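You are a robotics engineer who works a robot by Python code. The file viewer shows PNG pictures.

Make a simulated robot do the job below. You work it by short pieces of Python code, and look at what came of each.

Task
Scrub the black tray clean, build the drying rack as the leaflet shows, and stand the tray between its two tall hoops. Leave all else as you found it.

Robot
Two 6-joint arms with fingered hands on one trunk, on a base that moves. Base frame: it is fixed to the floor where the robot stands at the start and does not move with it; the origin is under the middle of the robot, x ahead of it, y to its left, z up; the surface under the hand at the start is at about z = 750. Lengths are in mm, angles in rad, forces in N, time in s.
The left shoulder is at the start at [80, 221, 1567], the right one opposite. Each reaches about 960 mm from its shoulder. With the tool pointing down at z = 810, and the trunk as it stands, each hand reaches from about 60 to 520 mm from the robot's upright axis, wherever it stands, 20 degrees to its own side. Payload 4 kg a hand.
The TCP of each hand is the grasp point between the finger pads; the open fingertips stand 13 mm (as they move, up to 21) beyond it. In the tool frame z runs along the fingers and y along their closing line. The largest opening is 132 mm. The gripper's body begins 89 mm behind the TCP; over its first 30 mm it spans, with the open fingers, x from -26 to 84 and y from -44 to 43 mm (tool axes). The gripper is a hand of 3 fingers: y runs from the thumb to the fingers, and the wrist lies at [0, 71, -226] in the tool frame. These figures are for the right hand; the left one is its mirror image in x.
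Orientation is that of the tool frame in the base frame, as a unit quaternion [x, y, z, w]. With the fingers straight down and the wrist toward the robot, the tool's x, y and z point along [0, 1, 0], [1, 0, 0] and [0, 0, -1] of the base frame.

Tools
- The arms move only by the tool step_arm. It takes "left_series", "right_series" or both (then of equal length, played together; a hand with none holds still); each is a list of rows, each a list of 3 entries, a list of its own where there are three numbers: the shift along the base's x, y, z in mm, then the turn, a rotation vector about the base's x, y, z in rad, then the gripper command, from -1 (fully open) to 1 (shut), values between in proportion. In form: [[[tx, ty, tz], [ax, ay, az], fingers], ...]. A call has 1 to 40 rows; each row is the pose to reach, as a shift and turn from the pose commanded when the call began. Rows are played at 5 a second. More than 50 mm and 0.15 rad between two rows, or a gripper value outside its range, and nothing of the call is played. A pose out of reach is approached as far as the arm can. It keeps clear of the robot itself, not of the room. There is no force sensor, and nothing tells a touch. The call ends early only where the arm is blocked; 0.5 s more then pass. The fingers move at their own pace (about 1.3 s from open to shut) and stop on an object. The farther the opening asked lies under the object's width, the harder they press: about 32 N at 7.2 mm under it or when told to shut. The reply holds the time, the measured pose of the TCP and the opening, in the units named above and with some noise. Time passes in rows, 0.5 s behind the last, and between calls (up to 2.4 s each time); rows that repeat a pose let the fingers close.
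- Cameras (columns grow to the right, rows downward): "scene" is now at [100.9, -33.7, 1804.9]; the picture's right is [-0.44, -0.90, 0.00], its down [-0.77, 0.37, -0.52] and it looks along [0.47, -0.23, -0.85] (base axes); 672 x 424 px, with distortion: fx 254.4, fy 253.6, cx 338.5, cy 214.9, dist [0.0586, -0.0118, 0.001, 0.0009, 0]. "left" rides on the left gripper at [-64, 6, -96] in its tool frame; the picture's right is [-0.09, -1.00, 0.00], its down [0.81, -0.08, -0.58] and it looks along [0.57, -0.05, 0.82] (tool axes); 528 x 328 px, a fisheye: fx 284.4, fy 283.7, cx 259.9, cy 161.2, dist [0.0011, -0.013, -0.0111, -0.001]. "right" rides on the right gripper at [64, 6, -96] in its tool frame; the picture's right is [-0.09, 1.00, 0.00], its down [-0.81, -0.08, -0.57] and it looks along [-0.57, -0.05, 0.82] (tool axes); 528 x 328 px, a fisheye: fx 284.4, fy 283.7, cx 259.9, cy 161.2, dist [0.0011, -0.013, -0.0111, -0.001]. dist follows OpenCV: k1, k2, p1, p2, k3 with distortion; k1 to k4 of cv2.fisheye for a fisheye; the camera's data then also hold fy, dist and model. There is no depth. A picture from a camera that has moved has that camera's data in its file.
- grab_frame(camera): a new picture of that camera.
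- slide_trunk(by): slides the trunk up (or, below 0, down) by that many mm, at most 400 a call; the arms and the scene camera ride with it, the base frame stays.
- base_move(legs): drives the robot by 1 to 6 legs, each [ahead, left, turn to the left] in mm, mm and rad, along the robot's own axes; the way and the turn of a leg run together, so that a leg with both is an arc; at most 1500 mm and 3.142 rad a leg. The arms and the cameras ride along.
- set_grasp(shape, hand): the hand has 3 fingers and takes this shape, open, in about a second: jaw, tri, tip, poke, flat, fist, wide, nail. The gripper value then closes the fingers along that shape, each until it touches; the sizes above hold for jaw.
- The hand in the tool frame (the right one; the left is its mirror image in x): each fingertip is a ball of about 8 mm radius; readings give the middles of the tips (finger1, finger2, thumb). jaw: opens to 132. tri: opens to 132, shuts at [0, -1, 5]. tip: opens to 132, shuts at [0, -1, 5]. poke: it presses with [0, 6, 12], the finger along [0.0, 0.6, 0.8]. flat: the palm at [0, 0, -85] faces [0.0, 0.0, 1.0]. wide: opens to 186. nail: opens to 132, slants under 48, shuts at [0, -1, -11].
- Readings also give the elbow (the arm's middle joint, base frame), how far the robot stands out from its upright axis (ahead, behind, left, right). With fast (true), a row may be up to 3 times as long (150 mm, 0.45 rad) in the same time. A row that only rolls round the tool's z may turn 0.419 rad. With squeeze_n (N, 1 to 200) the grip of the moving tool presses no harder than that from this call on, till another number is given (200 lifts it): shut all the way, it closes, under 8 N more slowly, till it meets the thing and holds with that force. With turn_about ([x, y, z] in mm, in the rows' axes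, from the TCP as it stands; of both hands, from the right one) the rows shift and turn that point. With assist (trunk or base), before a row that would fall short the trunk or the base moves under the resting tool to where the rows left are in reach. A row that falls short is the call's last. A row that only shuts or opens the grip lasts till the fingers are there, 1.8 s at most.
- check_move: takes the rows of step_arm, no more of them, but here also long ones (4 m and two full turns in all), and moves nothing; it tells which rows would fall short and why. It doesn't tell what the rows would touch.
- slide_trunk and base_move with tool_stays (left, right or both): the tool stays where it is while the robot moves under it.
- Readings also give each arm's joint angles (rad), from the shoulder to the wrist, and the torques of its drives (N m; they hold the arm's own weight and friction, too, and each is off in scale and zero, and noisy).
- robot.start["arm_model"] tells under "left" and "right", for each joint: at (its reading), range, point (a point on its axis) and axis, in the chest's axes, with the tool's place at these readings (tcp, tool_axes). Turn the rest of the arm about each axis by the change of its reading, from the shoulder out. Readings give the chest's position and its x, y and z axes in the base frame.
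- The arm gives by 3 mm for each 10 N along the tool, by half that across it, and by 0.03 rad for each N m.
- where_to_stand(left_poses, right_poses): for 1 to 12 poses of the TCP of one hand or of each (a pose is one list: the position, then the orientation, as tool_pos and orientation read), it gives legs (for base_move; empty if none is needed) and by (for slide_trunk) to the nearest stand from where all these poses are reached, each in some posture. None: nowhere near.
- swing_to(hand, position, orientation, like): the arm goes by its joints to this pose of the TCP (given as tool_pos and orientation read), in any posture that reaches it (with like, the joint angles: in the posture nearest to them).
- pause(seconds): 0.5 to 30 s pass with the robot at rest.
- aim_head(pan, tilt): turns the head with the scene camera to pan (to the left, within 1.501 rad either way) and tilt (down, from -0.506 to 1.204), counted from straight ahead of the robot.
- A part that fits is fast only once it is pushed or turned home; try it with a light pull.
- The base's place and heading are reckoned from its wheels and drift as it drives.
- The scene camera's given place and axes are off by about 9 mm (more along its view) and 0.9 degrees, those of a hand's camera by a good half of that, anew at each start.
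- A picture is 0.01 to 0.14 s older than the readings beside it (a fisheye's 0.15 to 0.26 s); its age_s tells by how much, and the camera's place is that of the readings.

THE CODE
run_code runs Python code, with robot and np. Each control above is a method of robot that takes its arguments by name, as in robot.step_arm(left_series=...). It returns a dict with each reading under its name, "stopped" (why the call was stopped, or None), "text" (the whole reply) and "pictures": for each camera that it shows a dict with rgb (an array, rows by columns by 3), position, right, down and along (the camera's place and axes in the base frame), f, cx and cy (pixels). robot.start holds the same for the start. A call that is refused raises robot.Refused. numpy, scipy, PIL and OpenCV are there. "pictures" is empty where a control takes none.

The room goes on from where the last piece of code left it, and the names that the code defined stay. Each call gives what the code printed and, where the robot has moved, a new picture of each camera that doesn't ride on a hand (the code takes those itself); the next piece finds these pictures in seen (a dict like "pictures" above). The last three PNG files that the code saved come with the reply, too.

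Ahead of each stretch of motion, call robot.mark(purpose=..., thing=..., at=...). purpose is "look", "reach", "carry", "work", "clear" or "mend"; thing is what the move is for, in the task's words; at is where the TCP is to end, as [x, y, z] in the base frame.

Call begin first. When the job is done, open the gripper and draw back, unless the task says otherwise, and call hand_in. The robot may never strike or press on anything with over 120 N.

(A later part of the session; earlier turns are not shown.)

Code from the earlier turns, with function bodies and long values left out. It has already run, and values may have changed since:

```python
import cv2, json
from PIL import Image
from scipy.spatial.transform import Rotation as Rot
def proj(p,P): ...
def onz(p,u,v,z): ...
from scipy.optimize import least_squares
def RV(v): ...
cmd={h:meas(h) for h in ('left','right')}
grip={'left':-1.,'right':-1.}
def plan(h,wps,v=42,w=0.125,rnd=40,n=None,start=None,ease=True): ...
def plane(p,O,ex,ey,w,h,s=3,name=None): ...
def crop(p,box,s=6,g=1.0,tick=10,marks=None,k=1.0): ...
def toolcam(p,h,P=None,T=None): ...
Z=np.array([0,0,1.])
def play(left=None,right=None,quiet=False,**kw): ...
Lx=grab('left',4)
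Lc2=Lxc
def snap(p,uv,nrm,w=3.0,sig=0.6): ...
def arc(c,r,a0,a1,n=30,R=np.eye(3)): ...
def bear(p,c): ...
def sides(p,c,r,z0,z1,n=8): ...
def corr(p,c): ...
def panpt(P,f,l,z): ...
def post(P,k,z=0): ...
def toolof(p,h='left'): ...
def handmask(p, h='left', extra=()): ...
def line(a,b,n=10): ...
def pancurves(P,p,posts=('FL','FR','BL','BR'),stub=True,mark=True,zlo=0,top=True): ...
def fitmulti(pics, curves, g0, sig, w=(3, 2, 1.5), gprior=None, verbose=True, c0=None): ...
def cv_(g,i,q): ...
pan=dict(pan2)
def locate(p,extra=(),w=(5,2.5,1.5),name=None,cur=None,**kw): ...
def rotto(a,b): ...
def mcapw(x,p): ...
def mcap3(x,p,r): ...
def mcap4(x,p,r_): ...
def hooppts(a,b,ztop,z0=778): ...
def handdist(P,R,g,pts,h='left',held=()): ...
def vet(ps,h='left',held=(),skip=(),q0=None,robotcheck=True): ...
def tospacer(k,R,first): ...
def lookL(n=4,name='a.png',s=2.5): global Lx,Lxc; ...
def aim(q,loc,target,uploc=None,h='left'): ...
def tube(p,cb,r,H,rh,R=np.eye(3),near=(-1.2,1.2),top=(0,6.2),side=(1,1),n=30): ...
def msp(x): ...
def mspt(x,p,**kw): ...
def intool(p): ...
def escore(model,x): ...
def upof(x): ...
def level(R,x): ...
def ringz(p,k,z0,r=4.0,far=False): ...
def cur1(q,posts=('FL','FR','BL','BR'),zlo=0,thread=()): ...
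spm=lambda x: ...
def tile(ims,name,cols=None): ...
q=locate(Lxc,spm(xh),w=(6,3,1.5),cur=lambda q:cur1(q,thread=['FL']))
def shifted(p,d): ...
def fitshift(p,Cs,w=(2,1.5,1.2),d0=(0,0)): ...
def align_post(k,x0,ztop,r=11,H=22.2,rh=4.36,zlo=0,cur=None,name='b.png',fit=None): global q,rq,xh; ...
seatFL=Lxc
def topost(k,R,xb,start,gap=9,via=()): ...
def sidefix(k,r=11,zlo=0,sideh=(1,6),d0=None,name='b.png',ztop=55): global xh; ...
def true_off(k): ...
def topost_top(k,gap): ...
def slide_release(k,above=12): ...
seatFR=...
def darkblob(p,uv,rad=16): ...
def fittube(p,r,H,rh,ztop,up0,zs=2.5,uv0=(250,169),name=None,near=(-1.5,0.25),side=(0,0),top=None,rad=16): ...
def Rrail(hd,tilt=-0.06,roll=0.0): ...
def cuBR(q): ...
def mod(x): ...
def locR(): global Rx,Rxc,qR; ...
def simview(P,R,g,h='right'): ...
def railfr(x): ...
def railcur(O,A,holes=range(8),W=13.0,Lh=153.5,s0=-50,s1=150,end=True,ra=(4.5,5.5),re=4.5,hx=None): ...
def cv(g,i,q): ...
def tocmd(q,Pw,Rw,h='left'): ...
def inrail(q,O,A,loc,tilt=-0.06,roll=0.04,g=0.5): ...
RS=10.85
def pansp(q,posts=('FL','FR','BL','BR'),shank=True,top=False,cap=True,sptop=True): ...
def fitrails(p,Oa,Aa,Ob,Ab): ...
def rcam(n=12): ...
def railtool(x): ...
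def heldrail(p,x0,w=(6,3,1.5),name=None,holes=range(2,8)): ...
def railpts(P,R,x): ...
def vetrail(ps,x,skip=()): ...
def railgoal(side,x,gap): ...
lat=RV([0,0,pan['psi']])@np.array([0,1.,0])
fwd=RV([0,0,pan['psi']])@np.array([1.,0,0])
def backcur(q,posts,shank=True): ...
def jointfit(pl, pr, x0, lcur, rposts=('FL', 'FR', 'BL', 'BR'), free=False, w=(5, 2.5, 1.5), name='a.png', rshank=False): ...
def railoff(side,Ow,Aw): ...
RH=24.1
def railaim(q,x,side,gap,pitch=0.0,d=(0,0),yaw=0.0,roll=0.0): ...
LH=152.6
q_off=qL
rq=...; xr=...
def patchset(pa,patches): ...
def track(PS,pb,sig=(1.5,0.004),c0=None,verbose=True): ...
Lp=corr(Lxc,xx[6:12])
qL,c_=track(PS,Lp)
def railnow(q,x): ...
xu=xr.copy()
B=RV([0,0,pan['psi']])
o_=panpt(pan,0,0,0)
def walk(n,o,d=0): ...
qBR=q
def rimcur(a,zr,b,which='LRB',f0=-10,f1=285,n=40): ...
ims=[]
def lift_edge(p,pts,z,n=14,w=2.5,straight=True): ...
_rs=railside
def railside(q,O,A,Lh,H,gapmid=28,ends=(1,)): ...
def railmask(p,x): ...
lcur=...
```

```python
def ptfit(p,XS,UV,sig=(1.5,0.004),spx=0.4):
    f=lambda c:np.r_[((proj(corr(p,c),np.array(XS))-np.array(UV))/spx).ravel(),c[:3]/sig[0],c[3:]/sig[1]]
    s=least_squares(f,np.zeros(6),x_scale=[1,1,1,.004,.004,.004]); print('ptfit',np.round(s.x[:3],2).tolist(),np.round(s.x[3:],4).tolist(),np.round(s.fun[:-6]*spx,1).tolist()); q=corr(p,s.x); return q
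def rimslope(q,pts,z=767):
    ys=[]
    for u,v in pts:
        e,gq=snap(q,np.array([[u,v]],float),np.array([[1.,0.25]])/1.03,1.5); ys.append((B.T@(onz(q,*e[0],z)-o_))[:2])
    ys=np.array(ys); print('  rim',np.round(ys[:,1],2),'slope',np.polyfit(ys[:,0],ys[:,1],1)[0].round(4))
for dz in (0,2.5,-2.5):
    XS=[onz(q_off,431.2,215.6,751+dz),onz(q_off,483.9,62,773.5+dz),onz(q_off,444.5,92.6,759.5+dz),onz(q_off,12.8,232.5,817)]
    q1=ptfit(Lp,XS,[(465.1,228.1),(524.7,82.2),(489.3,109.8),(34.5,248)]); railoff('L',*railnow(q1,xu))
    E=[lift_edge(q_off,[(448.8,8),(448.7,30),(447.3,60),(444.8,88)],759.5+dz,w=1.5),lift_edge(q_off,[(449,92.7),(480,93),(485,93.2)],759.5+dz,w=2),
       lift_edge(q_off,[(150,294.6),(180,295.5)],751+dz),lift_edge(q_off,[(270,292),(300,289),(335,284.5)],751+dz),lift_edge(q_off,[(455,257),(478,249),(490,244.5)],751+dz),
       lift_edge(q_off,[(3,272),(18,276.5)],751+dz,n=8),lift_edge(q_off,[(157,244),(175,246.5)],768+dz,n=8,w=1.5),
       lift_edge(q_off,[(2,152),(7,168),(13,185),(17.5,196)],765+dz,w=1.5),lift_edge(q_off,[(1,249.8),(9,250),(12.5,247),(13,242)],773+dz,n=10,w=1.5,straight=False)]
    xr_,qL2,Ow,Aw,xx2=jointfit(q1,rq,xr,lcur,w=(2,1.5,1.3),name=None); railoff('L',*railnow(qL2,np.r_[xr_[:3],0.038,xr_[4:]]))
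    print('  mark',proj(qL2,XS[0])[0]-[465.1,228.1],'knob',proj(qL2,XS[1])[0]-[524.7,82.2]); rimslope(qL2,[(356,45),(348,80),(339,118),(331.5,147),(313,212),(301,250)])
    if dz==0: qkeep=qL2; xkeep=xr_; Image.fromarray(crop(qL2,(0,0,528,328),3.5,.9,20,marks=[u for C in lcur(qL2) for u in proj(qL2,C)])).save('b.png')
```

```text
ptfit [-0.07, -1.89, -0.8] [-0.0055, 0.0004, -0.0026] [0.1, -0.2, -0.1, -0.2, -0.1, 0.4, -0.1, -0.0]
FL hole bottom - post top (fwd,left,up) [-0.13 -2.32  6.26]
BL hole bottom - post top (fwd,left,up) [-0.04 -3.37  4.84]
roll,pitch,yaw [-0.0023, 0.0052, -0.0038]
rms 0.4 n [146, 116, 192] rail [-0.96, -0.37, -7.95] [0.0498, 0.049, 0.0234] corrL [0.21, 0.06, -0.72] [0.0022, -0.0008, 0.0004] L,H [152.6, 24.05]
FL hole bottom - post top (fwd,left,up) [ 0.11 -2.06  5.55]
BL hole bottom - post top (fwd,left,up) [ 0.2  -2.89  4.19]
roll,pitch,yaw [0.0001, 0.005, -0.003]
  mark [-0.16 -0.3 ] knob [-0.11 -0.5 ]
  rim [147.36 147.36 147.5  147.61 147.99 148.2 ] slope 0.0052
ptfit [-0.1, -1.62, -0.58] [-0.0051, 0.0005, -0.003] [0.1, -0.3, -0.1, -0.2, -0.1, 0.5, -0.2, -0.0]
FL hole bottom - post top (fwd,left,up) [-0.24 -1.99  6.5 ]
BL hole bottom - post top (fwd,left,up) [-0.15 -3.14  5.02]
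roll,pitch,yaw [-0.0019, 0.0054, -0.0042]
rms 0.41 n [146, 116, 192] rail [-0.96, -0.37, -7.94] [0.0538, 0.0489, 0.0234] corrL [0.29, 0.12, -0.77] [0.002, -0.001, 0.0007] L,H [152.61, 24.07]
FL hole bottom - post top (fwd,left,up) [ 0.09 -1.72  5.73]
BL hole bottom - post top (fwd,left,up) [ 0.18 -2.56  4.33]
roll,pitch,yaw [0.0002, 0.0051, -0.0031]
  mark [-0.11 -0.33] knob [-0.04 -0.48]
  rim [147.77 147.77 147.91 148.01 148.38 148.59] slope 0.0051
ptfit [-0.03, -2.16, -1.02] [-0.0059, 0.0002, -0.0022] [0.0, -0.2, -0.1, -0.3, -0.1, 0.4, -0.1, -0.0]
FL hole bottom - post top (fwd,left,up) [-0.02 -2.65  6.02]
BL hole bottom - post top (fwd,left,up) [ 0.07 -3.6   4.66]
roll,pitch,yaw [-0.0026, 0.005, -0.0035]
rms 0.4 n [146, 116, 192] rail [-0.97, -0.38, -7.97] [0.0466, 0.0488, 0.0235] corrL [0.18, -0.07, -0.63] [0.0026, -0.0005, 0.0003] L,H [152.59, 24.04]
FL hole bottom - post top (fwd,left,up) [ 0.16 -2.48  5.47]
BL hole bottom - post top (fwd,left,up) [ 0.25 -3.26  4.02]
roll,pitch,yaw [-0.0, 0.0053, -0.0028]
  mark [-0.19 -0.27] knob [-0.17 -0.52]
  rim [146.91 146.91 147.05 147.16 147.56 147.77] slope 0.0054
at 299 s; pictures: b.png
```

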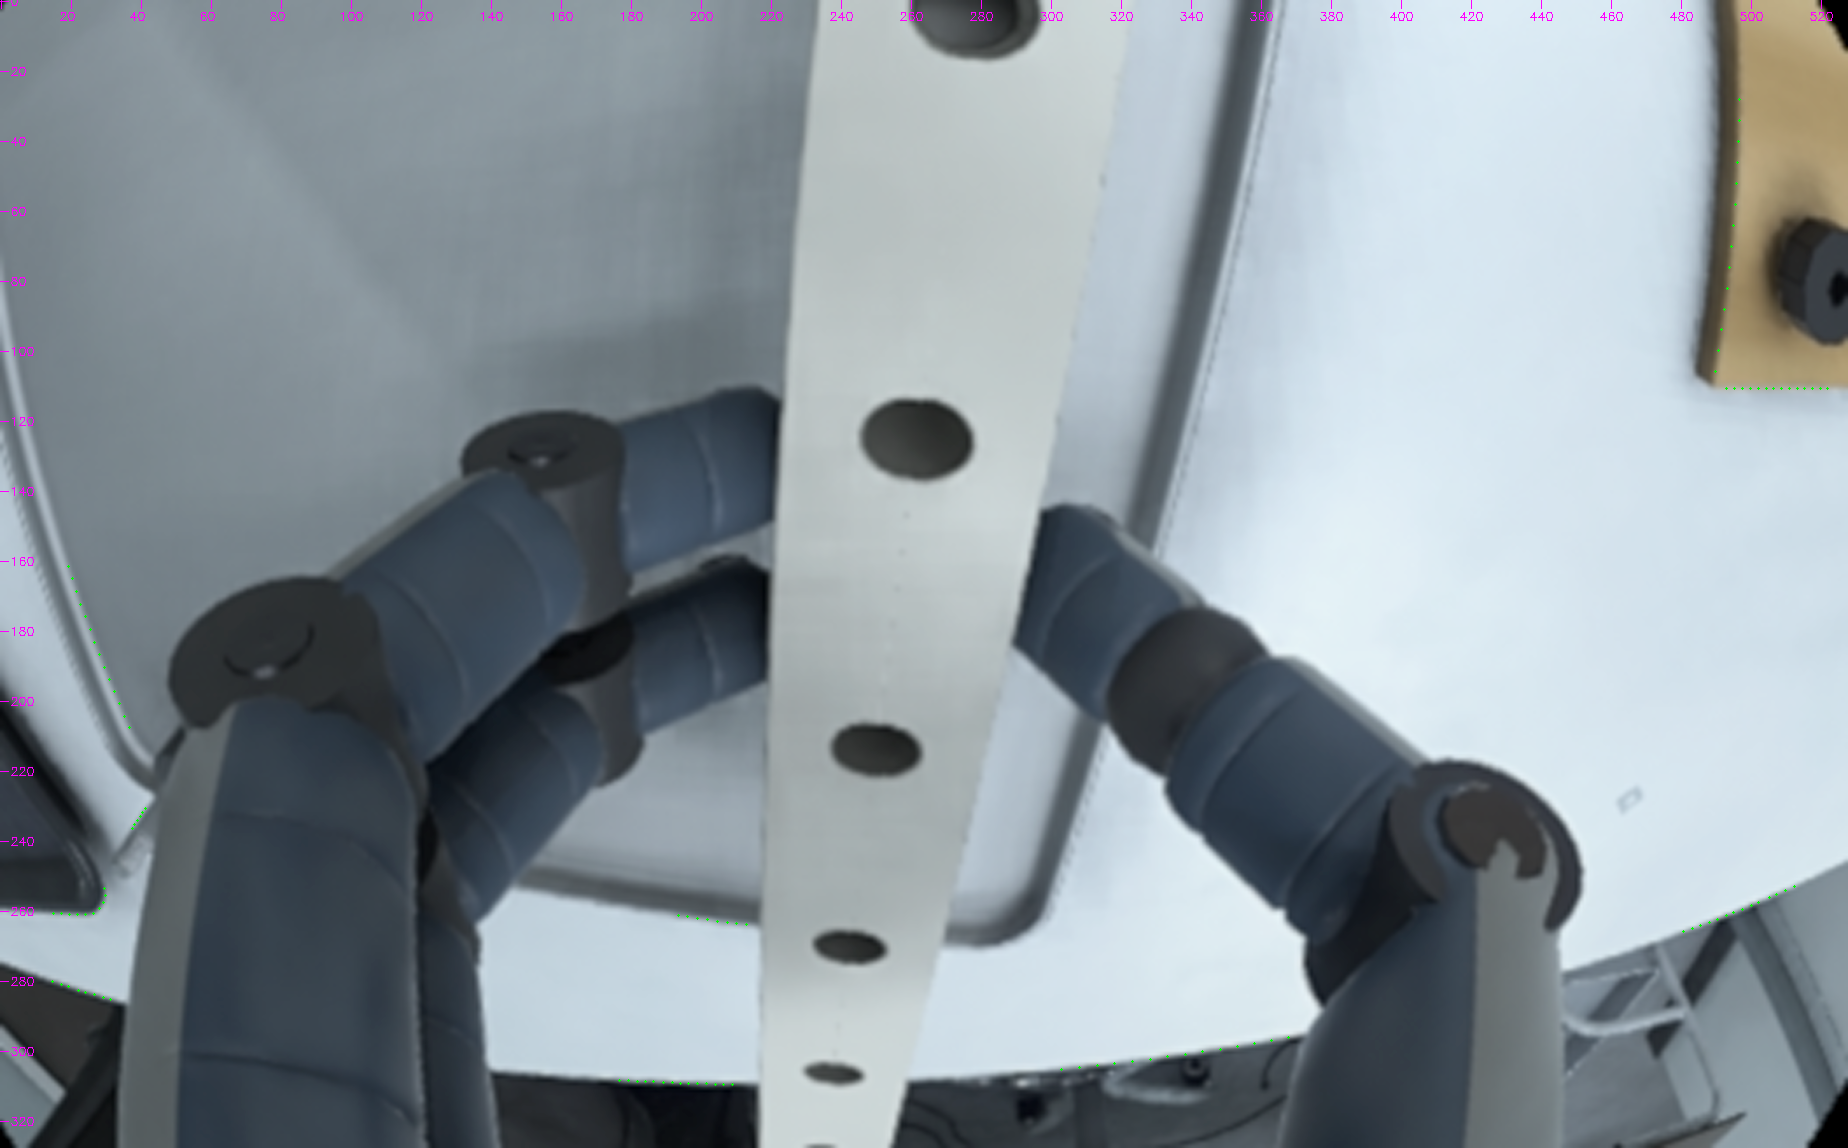

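```python
dz=0.5
E=[lift_edge(q_off,[(448.8,8),(448.7,30),(447.3,60),(444.8,88)],759.5+dz,w=1.5),lift_edge(q_off,[(449,92.7),(480,93),(485,93.2)],759.5+dz,w=2),
       lift_edge(q_off,[(150,294.6),(180,295.5)],751+dz),lift_edge(q_off,[(270,292),(300,289),(335,284.5)],751+dz),lift_edge(q_off,[(455,257),(478,249),(490,244.5)],751+dz),
       lift_edge(q_off,[(3,272),(18,276.5)],751+dz,n=8),lift_edge(q_off,[(157,244),(175,246.5)],768+dz,n=8,w=1.5),
       lift_edge(q_off,[(2,152),(7,168),(13,185),(17.5,196)],765+dz,w=1.5),lift_edge(q_off,[(1,249.8),(9,250),(12.5,247),(13,242)],773+dz,n=10,w=1.5,straight=False)]
def yawabout(q,pt,a):
    q2=dict(q); A=RV([0,0,a]); q2['position']=pt+A@(q['position']-pt)
    for k in ('right','down','along'): q2[k]=A@q[k]
    return q2
qref=yawabout(qkeep,post(pan,'BL'),-0.0028); qref['cmd']=Lxc['cmd']; railoff('L',*railnow(qref,xu))
# direct image alignment against a reference picture for small moves
def refset(qr,boxes):
    return patchset(qr,boxes)
PS=refset(qref,[(480,90,505,118,757),(484,15,502,80,757),(458,221,472,235,751),(8,135,26,175,766),(20,180,36,210,766),(150,245,205,268,766),(278,240,306,275,766),(343,10,372,50,766),(326,90,352,135,766),(8,240,32,265,772),(150,303,205,310,751),(280,296,345,307,751),(470,255,500,268,751),(510,60,527,100,770)])
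def relocate(PS,qprev):
    lookL(12,name=None); dP=cmd['left'][0]-qprev['cmd'][0]; dR=cmd['left'][1]@qprev['cmd'][1].T; P_,T_t=toolof(qprev)
    p=toolcam(Lx,'left',P_+dP,dR@T_t); q,c=track(PS,p,sig=(1.5,0.005)); q['cmd']=Lxc['cmd']; return q
Pg,Rg=railaim(qref,xu,'L',3.2,0.012)
ps=plan('left',[(Pg,Rg)],v=4); play(left=ps)
qL=relocate(PS,qref); xr,_=heldrail(Lx,xr,w=(2,1.5)); xu=np.r_[xr[:3],0.04,xr[4:]]; railoff('L',*railnow(qL,xu))
def sideshow(Ow,Aw,side='L',name='b.png'):
    rq=rcam(12); mk=[u for C in railside(rq,Ow,Aw,LH,RH,ends=(1,-1))+pansp(rq) for u in proj(rq,C)]; ims=[]
    for k in ('B','F'):
        u,v=proj(rq,post(pan,k+side,45))[0]; s=22 if side=='L' else 36; ims.append(crop(rq,(u-s,v-s*1.3,u+s,v+s*1.3),int(440/s),.8,5,marks=mk))
    tile(ims,name,2); return rq
rq=sideshow(*railnow(qL,xu))
```

```text
FL hole bottom - post top (fwd,left,up) [ 0.11 -1.22  5.52]
BL hole bottom - post top (fwd,left,up) [ 0.19 -2.93  4.2 ]
roll,pitch,yaw [0.0001, 0.0048, -0.0062]
left t 299.8 pos [849.1 210.  835.6] err [-1.17  2.53 -2.32] rot [-0.005, -0.004, -0.007] gap 26.9 q [-0.05 -0.02  0.    1.28 -0.65 -1.46 -1.32] tq [ 0.17  6.51  0.6   4.83 -0.57 -0.11 -0.1 ]
cam-cmd [ 1.72  0.99 -1.73] [[-11.8, 19.6, 3.8], [11.5, 19.0, 4.0], [-0.9, -18.9, 1.7]] 26.9
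track [-1.16, -2.79, 0.02] [-0.0033, -0.005, -0.0063] res [0.06, 0.07, 0.09, 0.06, 0.07, 0.06, 0.06, 0.05, 0.07, 0.04, 0.06, 0.17, 0.06, 0.15] sd [0.3238, 0.2408, 0.1982, 0.0006, 0.0011, 0.0008]
rms 0.5 n [146]
rail in tool [-0.97, -0.41, -7.93] [0.024, 0.0502, 0.0241]
FL hole bottom - post top (fwd,left,up) [ 0.   -2.61  4.27]
BL hole bottom - post top (fwd,left,up) [ 0.08 -4.42  2.78]
roll,pitch,yaw [-0.0002, 0.0054, -0.0066]
at 300 s; pictures: scene, b.png
```

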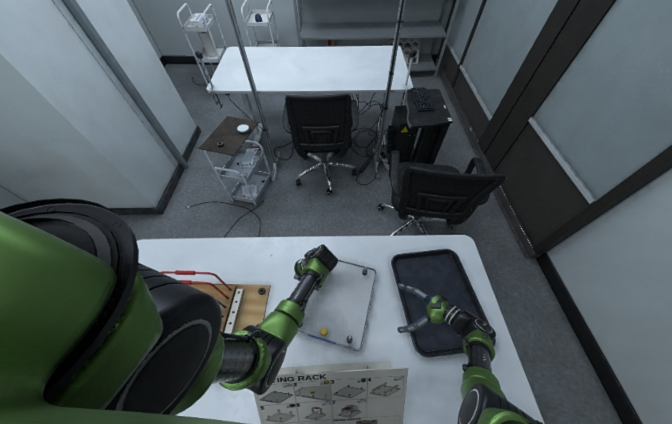

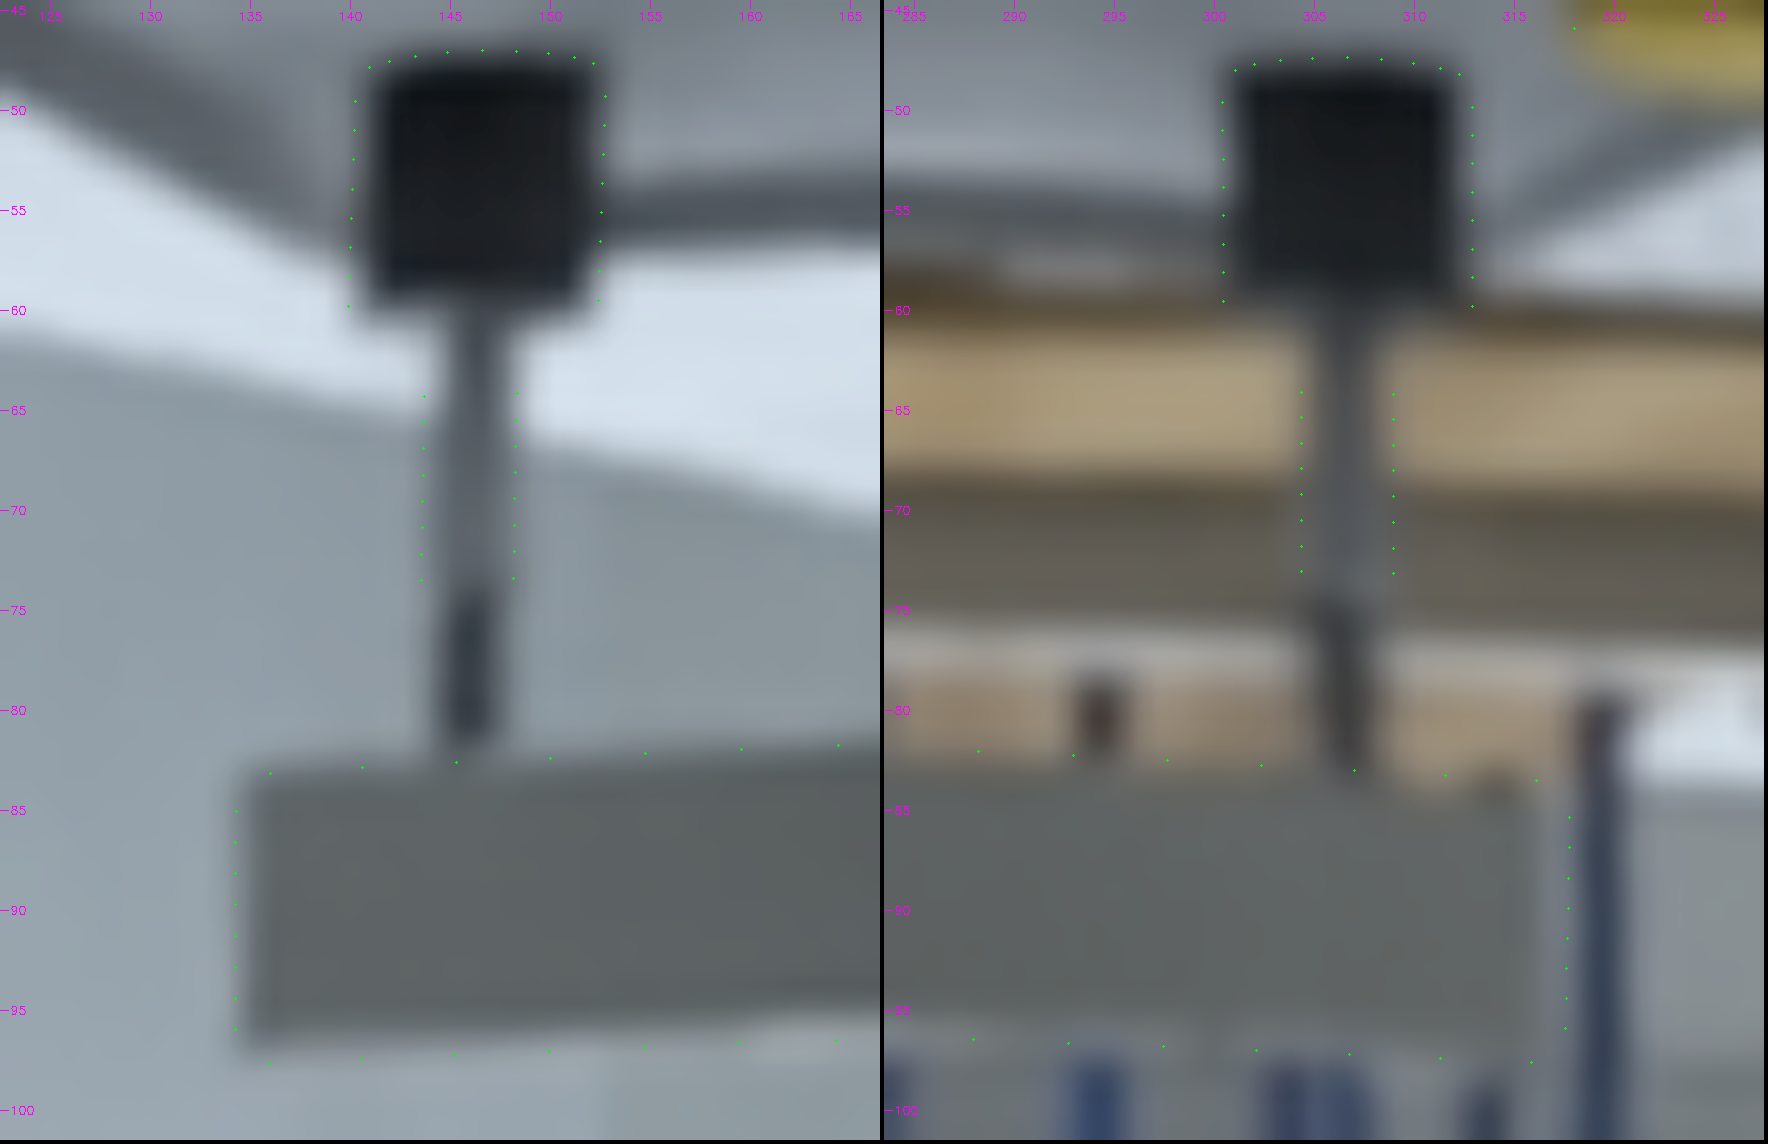

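```python
def onepost(q,k):
    c=post(pan,k); b=bear(q,c)
    o=sides(q,c,RS,c[2]+2,c[2]+20,8)+[arc(c,RS,b-1.2,b+1.2,10),arc(c+Z*22,RS,b-1.2,b+1.2,10),arc(c+Z*22,RS,b+1.3,b+2.5,6),arc(c+Z*22,RS,b-2.5,b-1.3,6)]
    o+=sides(q,c,4.0,c[2]+36,c[2]+45,8)
    bb,t,L,z=pan['b'],pan['tb'],pan['Lb'],pan['zb']
    o+=[line(panpt(pan,bb+t,-L+3,z),panpt(pan,bb+t,L-3,z),24)]+[line(panpt(pan,bb-t*.45,s*L,z),panpt(pan,bb+t*.45,s*L,z),4) for s in (1,-1)]
    return o
ims=[]
for n,p,k in (('seatFR',seatFR,'FR'),('seatFL',seatFL,'FL')):
    g_,cc,v=fitmulti([(p,handmask(p))],lambda g,i,q:onepost(q,k),[],(2,0.005),w=(8,5,2.5,1.5)); q_=v[0][0]; print(n,cc,B.T@(q_['position']-o_)); globals()[n+'c']=q_
    s=-1 if k=='FR' else 1
    im=plane(q_,panpt(pan,15,s*130,8.5),-lat,fwd,90,110,9)
    for a in range(90,175,5):
        u=int((45-(s*a-s*130))*9); cv2.line(im,(u,0),(u,25),(255,0,255),1); cv2.putText(im,str(a),(u-12,40),0,.4,(255,0,255),1)
    ims+=[im,crop(q_,(100,0,400,328),3,.9,20,marks=v[0][1])]
tile(ims,'a.png',2)
ims=[]
for q_,s,f in ((qBR,-1,230),(qref,1,110)):
    im=plane(q_,panpt(pan,f,s*130,8.5),-lat,fwd,90,90,9)
    for a in range(90,175,5):
        u=int((45-(s*a-s*130))*9); cv2.line(im,(u,0),(u,25),(255,0,255),1); cv2.putText(im,str(a),(u-12,40),0,.4,(255,0,255),1)
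    ims.append(im); print(B.T@(q_['position']-o_))
tile(ims,'b.png',2)
```

```text
rms 0.95 n [69]
seatFR [[-1.84  2.7  -7.23 -0.01 -0.01 -0.  ]] [ -59.29 -141.07  120.06]
rms 0.58 n [76]
seatFL [[ 0.32 -0.37 -1.63 -0.01 -0.01  0.  ]] [-62.78  72.15 117.94]
[244.05 -34.69 151.61]
[ 78.25  96.04 173.62]
at 300 s; pictures: a.png, b.png
```

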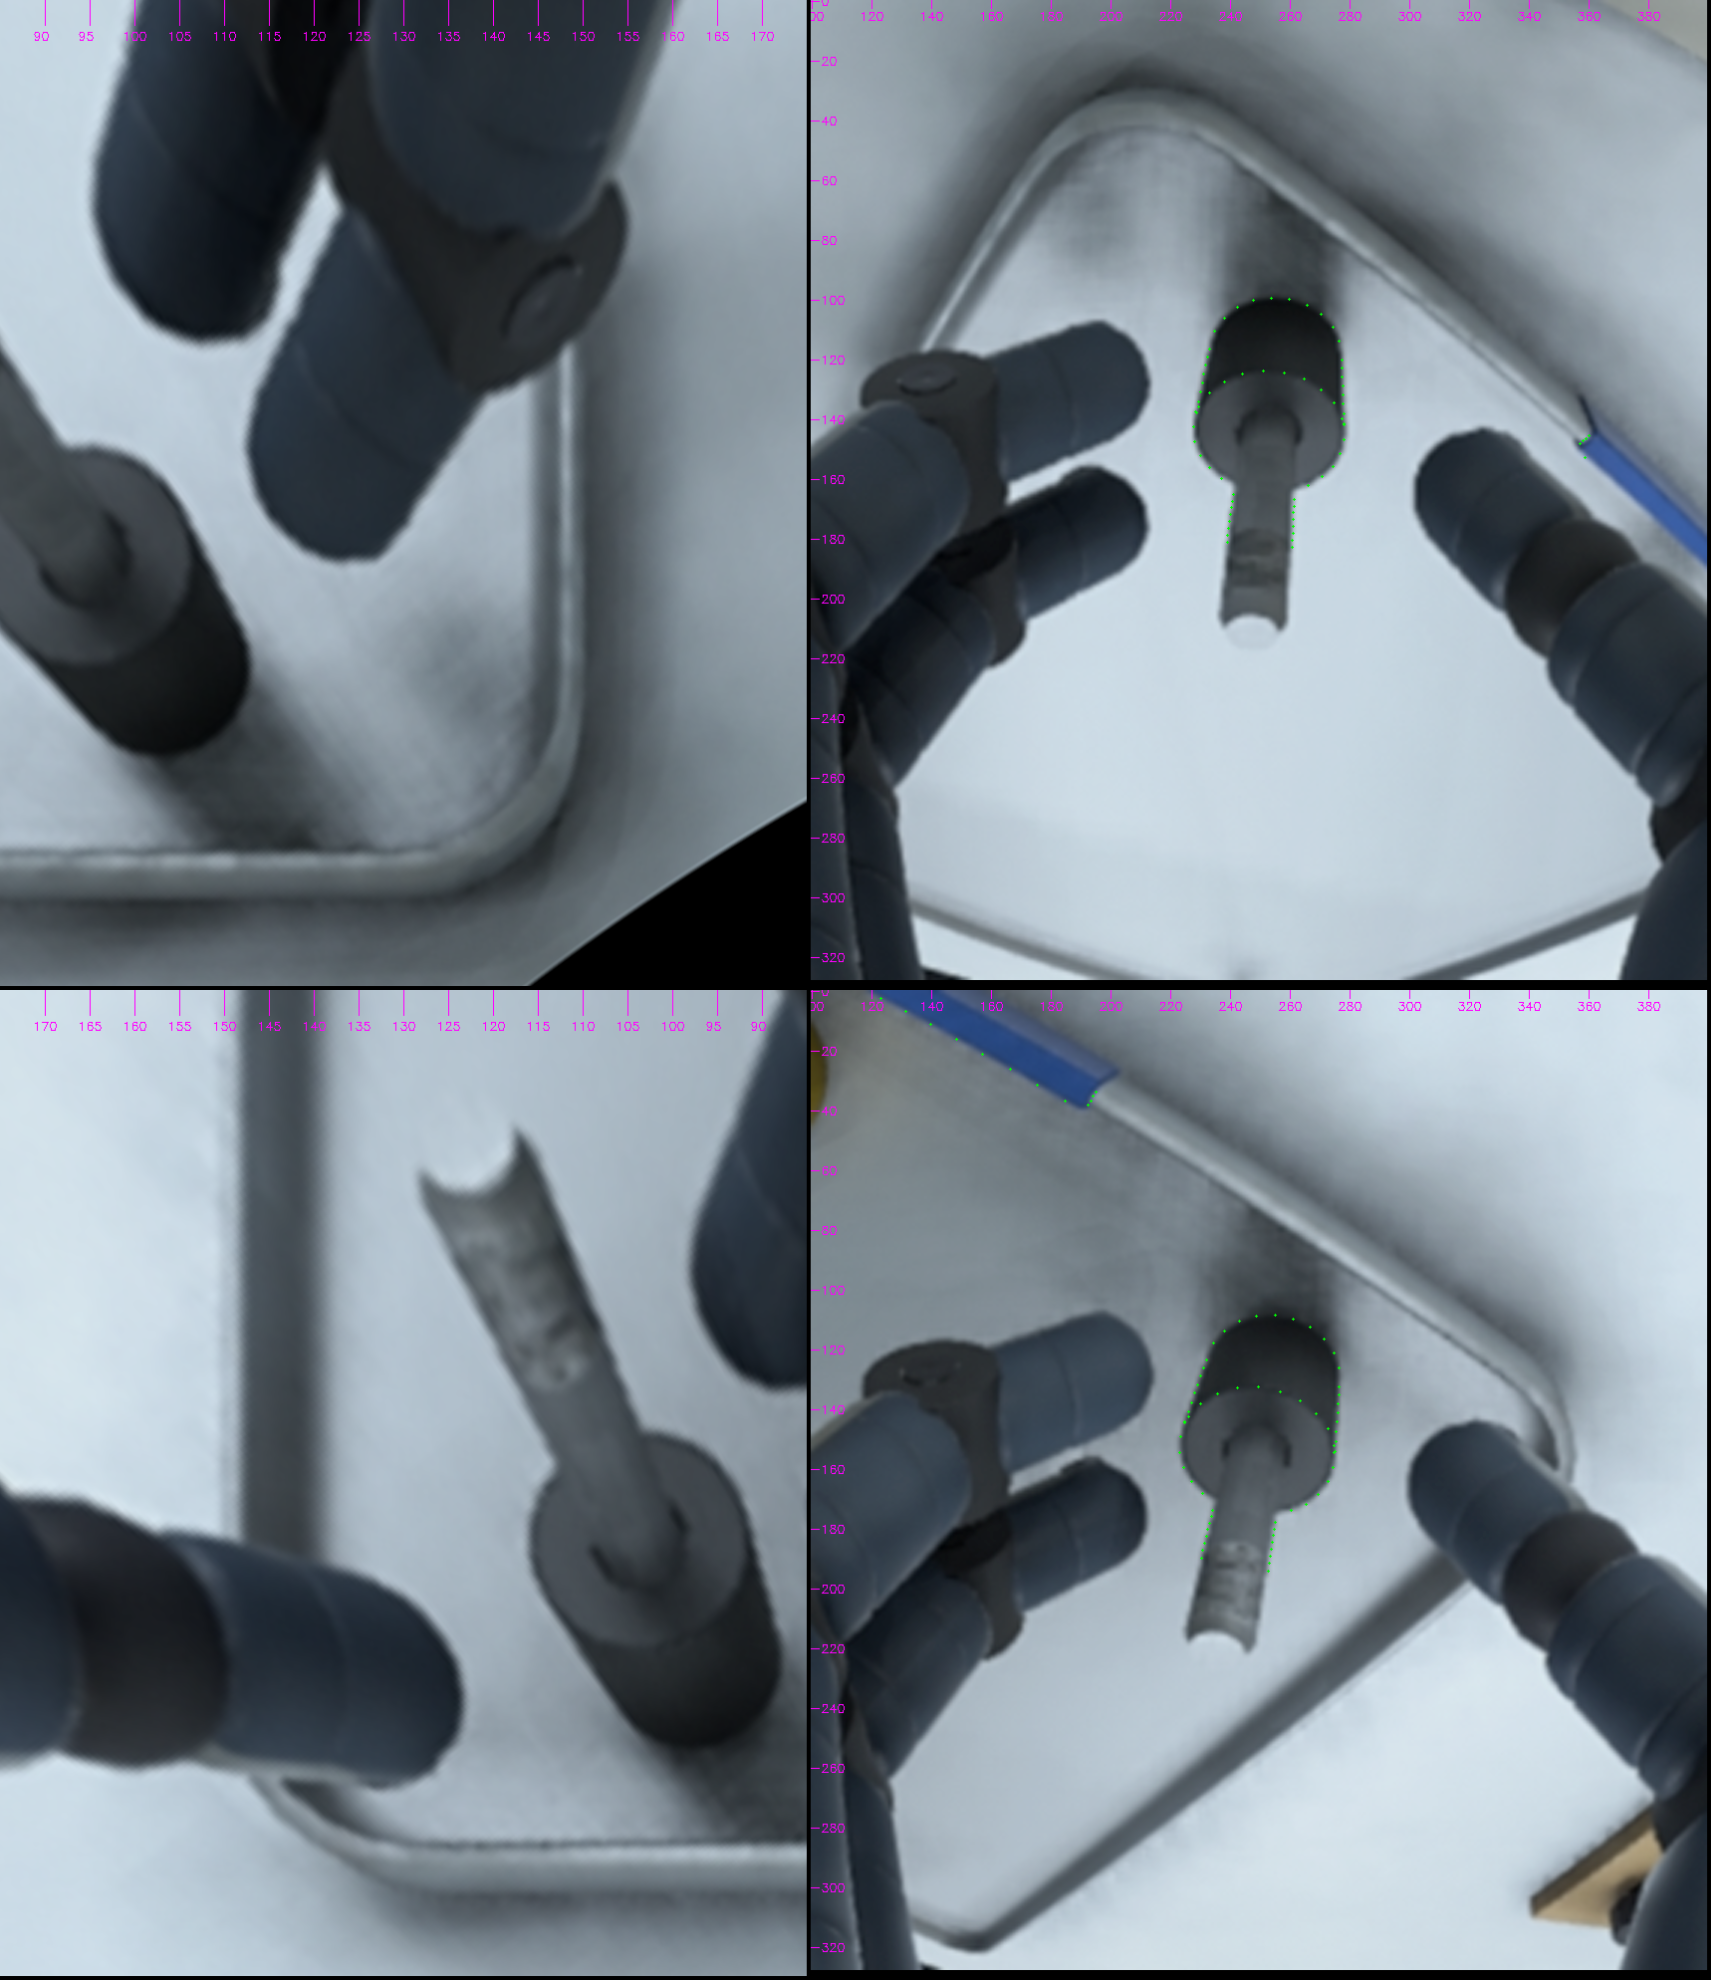

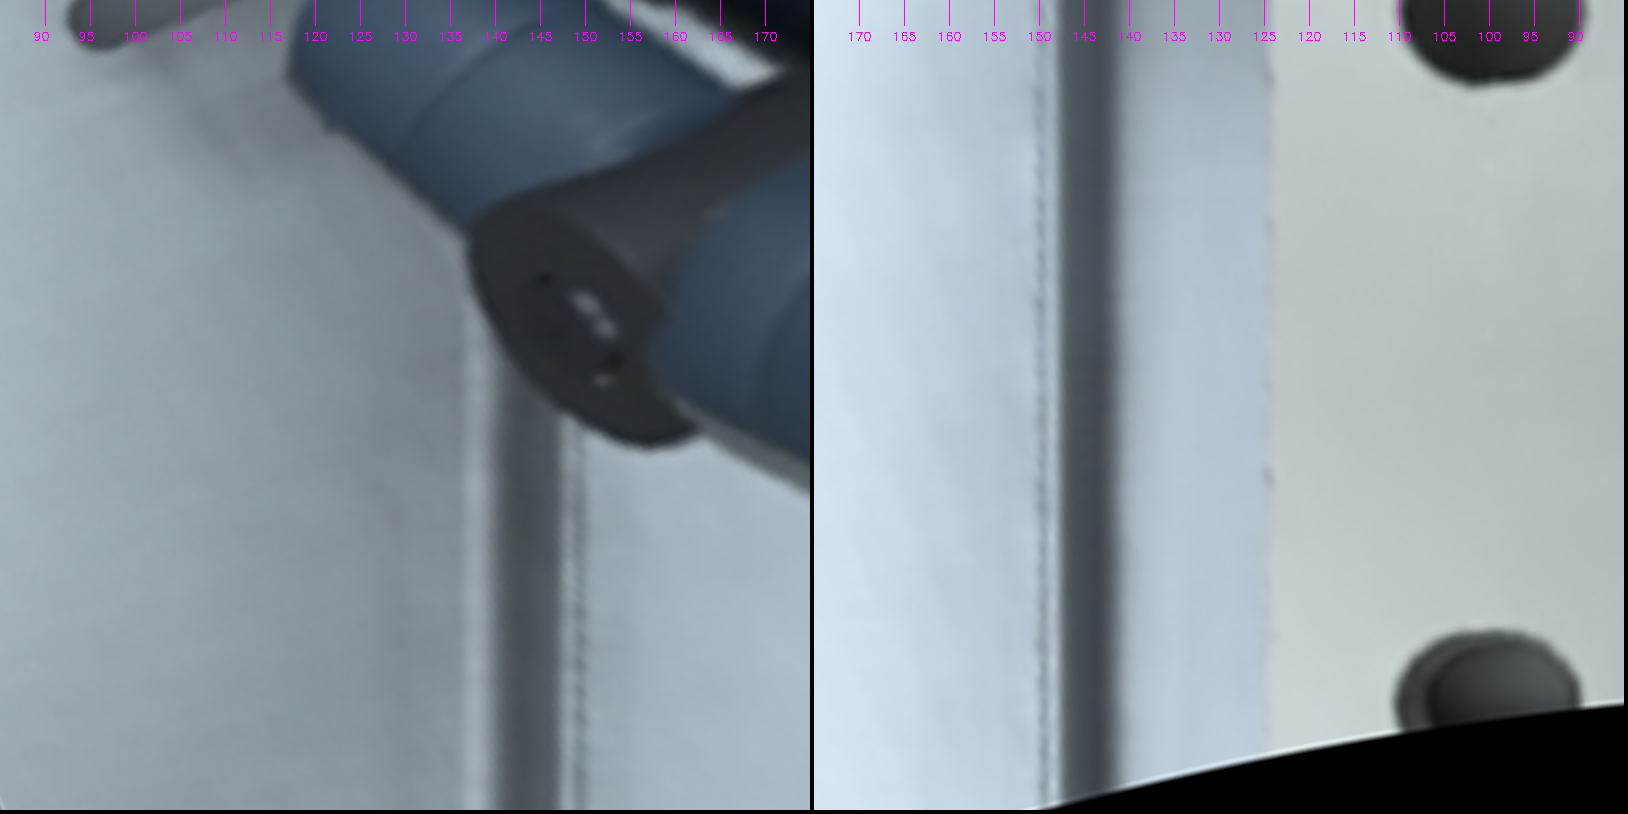

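```python
Pg,Rg=railaim(qL,xu,'L',3.5,0.010)
print('step',B.T@(Pg-cmd['left'][0]),Rot.from_matrix(Rg@cmd['left'][1].T).as_rotvec()*1000)
play(left=[(Pg,Rg,grip['left'])])
qL=relocate(PS,qL); railoff('L',*railnow(qL,xu)); rimslope(qL,[(u,v) for u,v in proj(qL,[panpt(pan,f,147.5,8.5) for f in (85,105,125,150,225,260)])])
```

```text
step [ 0.04  3.52 -0.03] [1.11 4.43 6.59]
left t 300.4 pos [849.4 212.2 835.4] err [-1.58  1.28 -2.49] rot [-0.003, -0.006, -0.001] gap 26.5 q [-0.04 -0.02  0.    1.28 -0.65 -1.46 -1.32] tq [ 0.3   6.11  0.59  5.07 -0.71 -0.14 -0.09]
cam-cmd [ 1.14  1.35 -1.28] [[-12.4, 18.6, 3.6], [11.5, 19.0, 4.0], [-0.9, -18.9, 1.7]] 26.5
track [0.32, 0.27, -0.81] [-0.0014, 0.0039, -0.0016] res [0.08, 0.06, 0.09, 0.08, 0.08, 0.07, 0.05, 0.05, 0.07, 0.05, 0.07, 0.12, 0.03, 0.08] sd [0.325, 0.2356, 0.1999, 0.0006, 0.0011, 0.0008]
FL hole bottom - post top (fwd,left,up) [-0.17  0.22  4.34]
BL hole bottom - post top (fwd,left,up) [-0.1  -0.23  0.61]
roll,pitch,yaw [-0.0022, 0.0136, -0.0016]
  rim [147.59 147.66 147.66 147.74 147.88 147.92] slope 0.0019
at 300 s; pictures: scene
```

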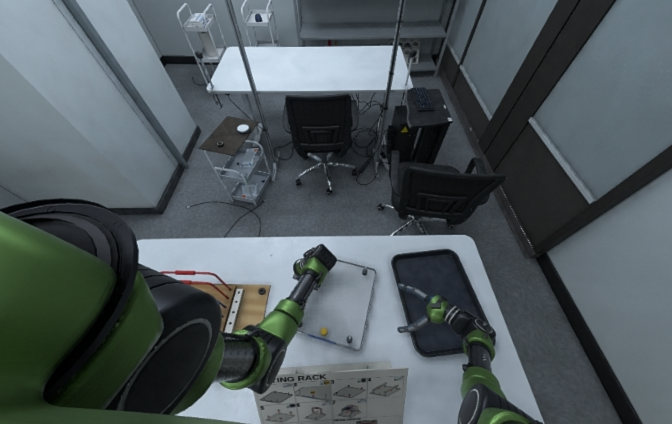

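```python
P0,R0=cmd['left']; g0=grip['left']; P1=P0+lat*0.3-fwd*0.3
robot.mark(purpose='work',thing='first white rail onto left posts',at=[float(v) for v in P1-Z*39])
play(left=[(P1-Z*d,R0,g0) for d in (1.5,3,4.5,6,8)])
qL=relocate(PS,qL); xr,_=heldrail(Lx,xr,w=(4,2,1.5)); xu=np.r_[xr[:3],0.04,xr[4:]]; railoff('L',*railnow(qL,xu)); rq=sideshow(*railnow(qL,xu))
```

```text
left t 301.8 pos [850.5 212.9 832.1] err [-0.24  1.63  2.21] rot [-0.001, -0.008, -0.001] gap 26.4 q [-0.04 -0.01  0.    1.26 -0.65 -1.45 -1.31] tq [-0.1   5.51  0.57  3.04  0.2   0.78  0.15]
cam-cmd [0.79 2.18 3.16] [[-12.4, 18.6, 3.6], [11.5, 19.0, 4.0], [-0.9, -18.9, 1.7]] 26.4
track [0.3, 1.96, 4.97] [0.0003, -0.0013, 0.0035] res [0.07, 0.07, 0.1, 0.09, 0.06, 0.09, 0.09, 0.06, 0.09, 0.05, 0.06, 0.16, 0.08, 0.1] sd [0.303, 0.2273, 0.1946, 0.0005, 0.001, 0.0008]
rms 0.57 n [144]
rail in tool [-1.17, -0.87, -8.45] [0.0083, 0.0663, 0.0253]
FL hole bottom - post top (fwd,left,up) [-0.21  2.88 -0.49]
BL hole bottom - post top (fwd,left,up) [-0.12  3.15  0.54]
roll,pitch,yaw [-0.0015, -0.0038, 0.001]
at 302 s; pictures: scene, b.png
```

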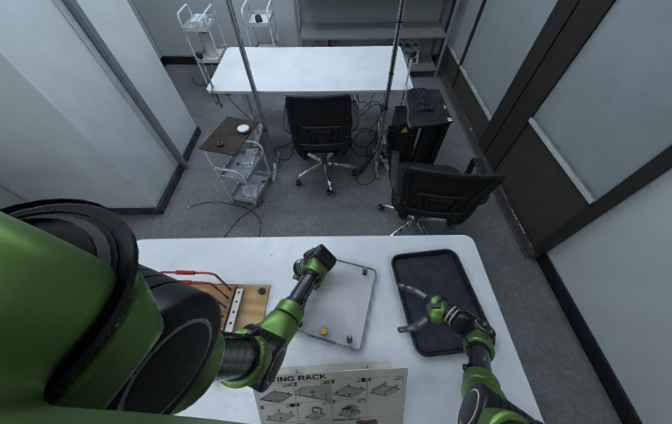

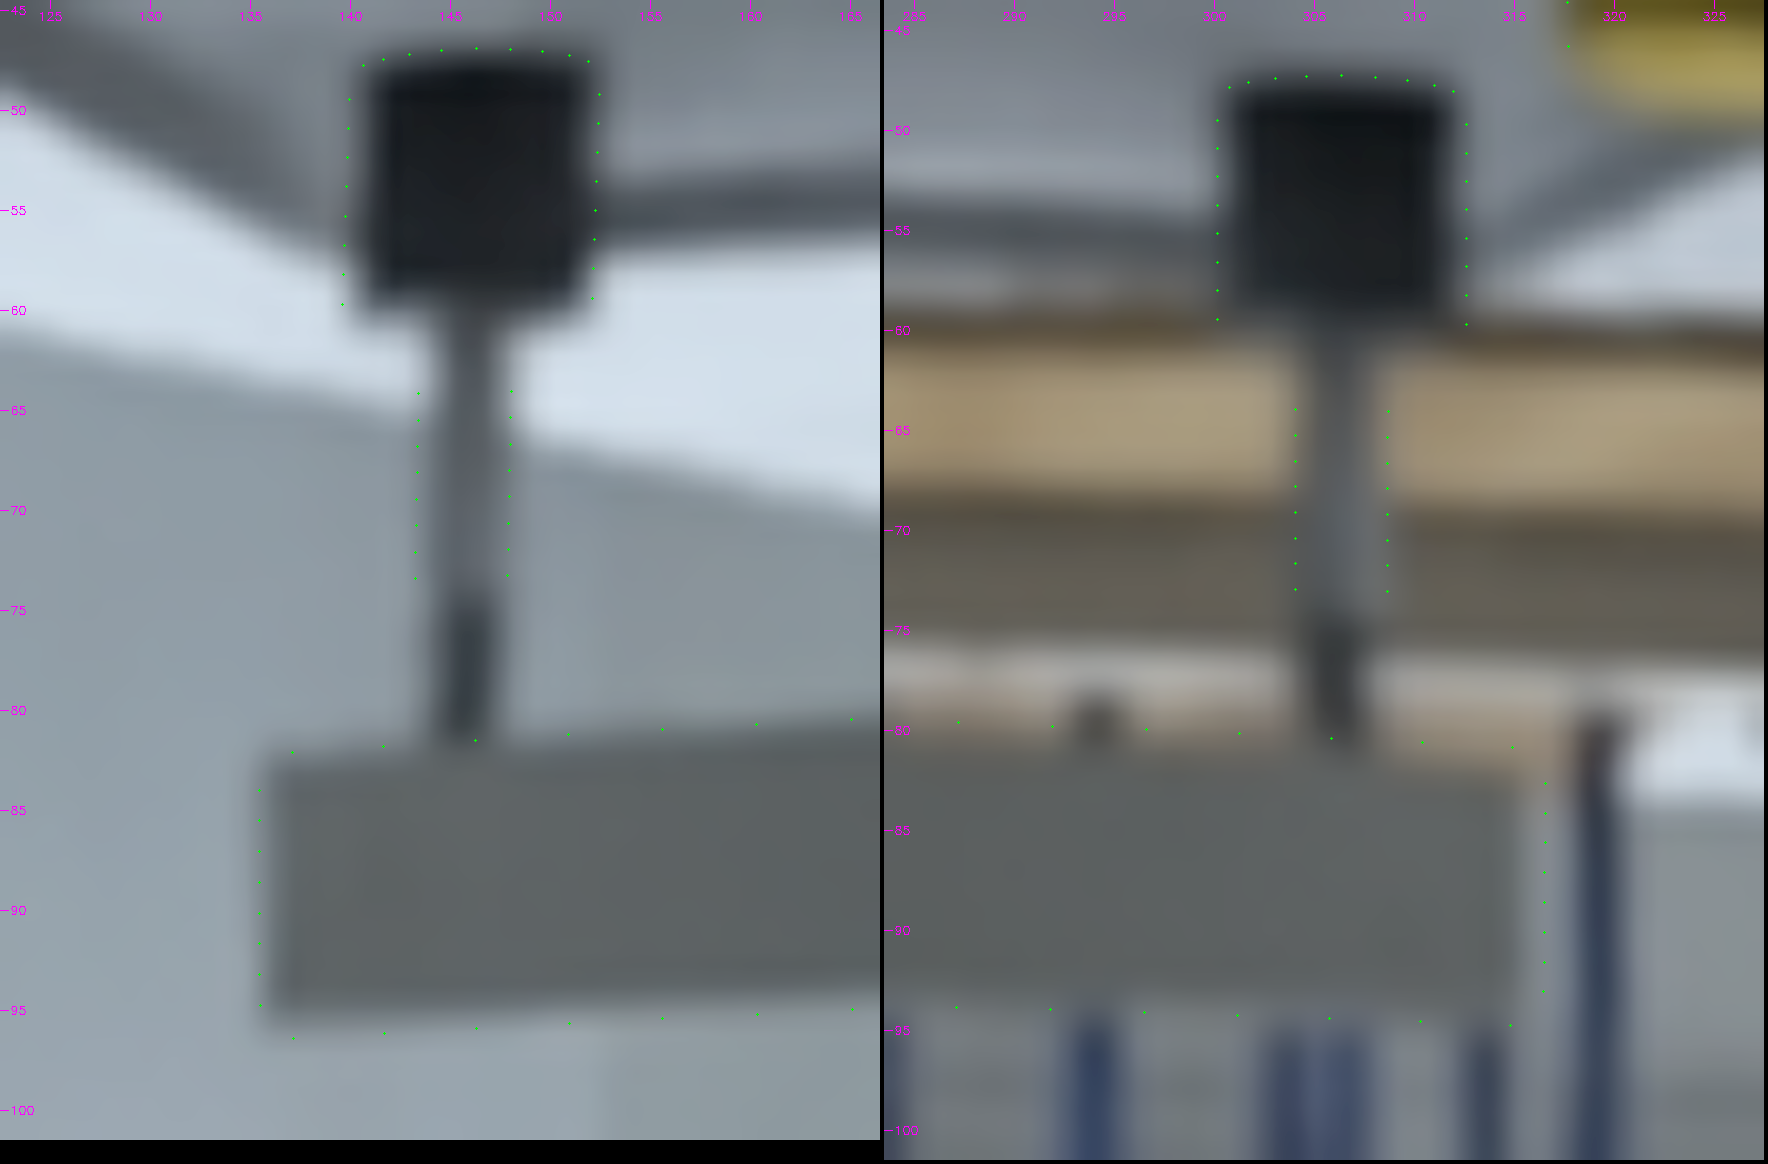

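```python
def shiftq(q,d): q2=dict(q); q2['position']=q['position']+d; return q2
qref=shiftq(qref,fwd*1.0); qL=shiftq(qL,fwd*1.0); LH=151.55
PS=[(X+fwd*1.0,a) for X,a in PS]
def state(side='L',show_=True):
    global qL,xr,xu,rq
    qL=relocate(PS,qL); xr,_=heldrail(Lx,xr,w=(4,2,1.5)); xu=np.r_[xr[:3],np.clip(xr[3]+0.012,0,0.05),xr[4:]]; railoff(side,*railnow(qL,xu))
    if show_: rq=sideshow(*railnow(qL,xu),side=side)
P0,R0=cmd['left']
play(left=[(P0+Z*3.0-fwd*0.5,R0,g0),(P0+Z*3.0-fwd*0.9-lat*1.5,R0,g0)]); state()
```

```text
left t 302.4 pos [848.6 212.4 833.7] err [-0.97  2.43  0.81] rot [-0.001, -0.008, -0.001] gap 26.4 q [-0.04 -0.01  0.    1.26 -0.65 -1.45 -1.31] tq [-1.14  5.41  0.54  4.17  0.2   0.31  0.08]
cam-cmd [2.56 2.68 0.72] [[-12.4, 18.6, 3.6], [11.5, 19.0, 4.0], [0.5, -19.2, 3.2]] 26.4
track [1.5, 1.01, -2.81] [0.0001, 0.0017, 0.0001] res [0.07, 0.08, 0.11, 0.1, 0.07, 0.1, 0.09, 0.06, 0.09, 0.05, 0.04, 0.15, 0.07, 0.12] sd [0.3068, 0.2307, 0.1935, 0.0005, 0.001, 0.0008]
rms 0.6 n [144]
rail in tool [-1.25, -1.03, -8.45] [0.0002, 0.067, 0.0252]
FL hole bottom - post top (fwd,left,up) [ 0.92  1.98 -0.3 ]
BL hole bottom - post top (fwd,left,up) [1.01 2.57 0.56]
roll,pitch,yaw [-0.0295, -0.0032, 0.0021]
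at 302 s; pictures: scene, b.png
```

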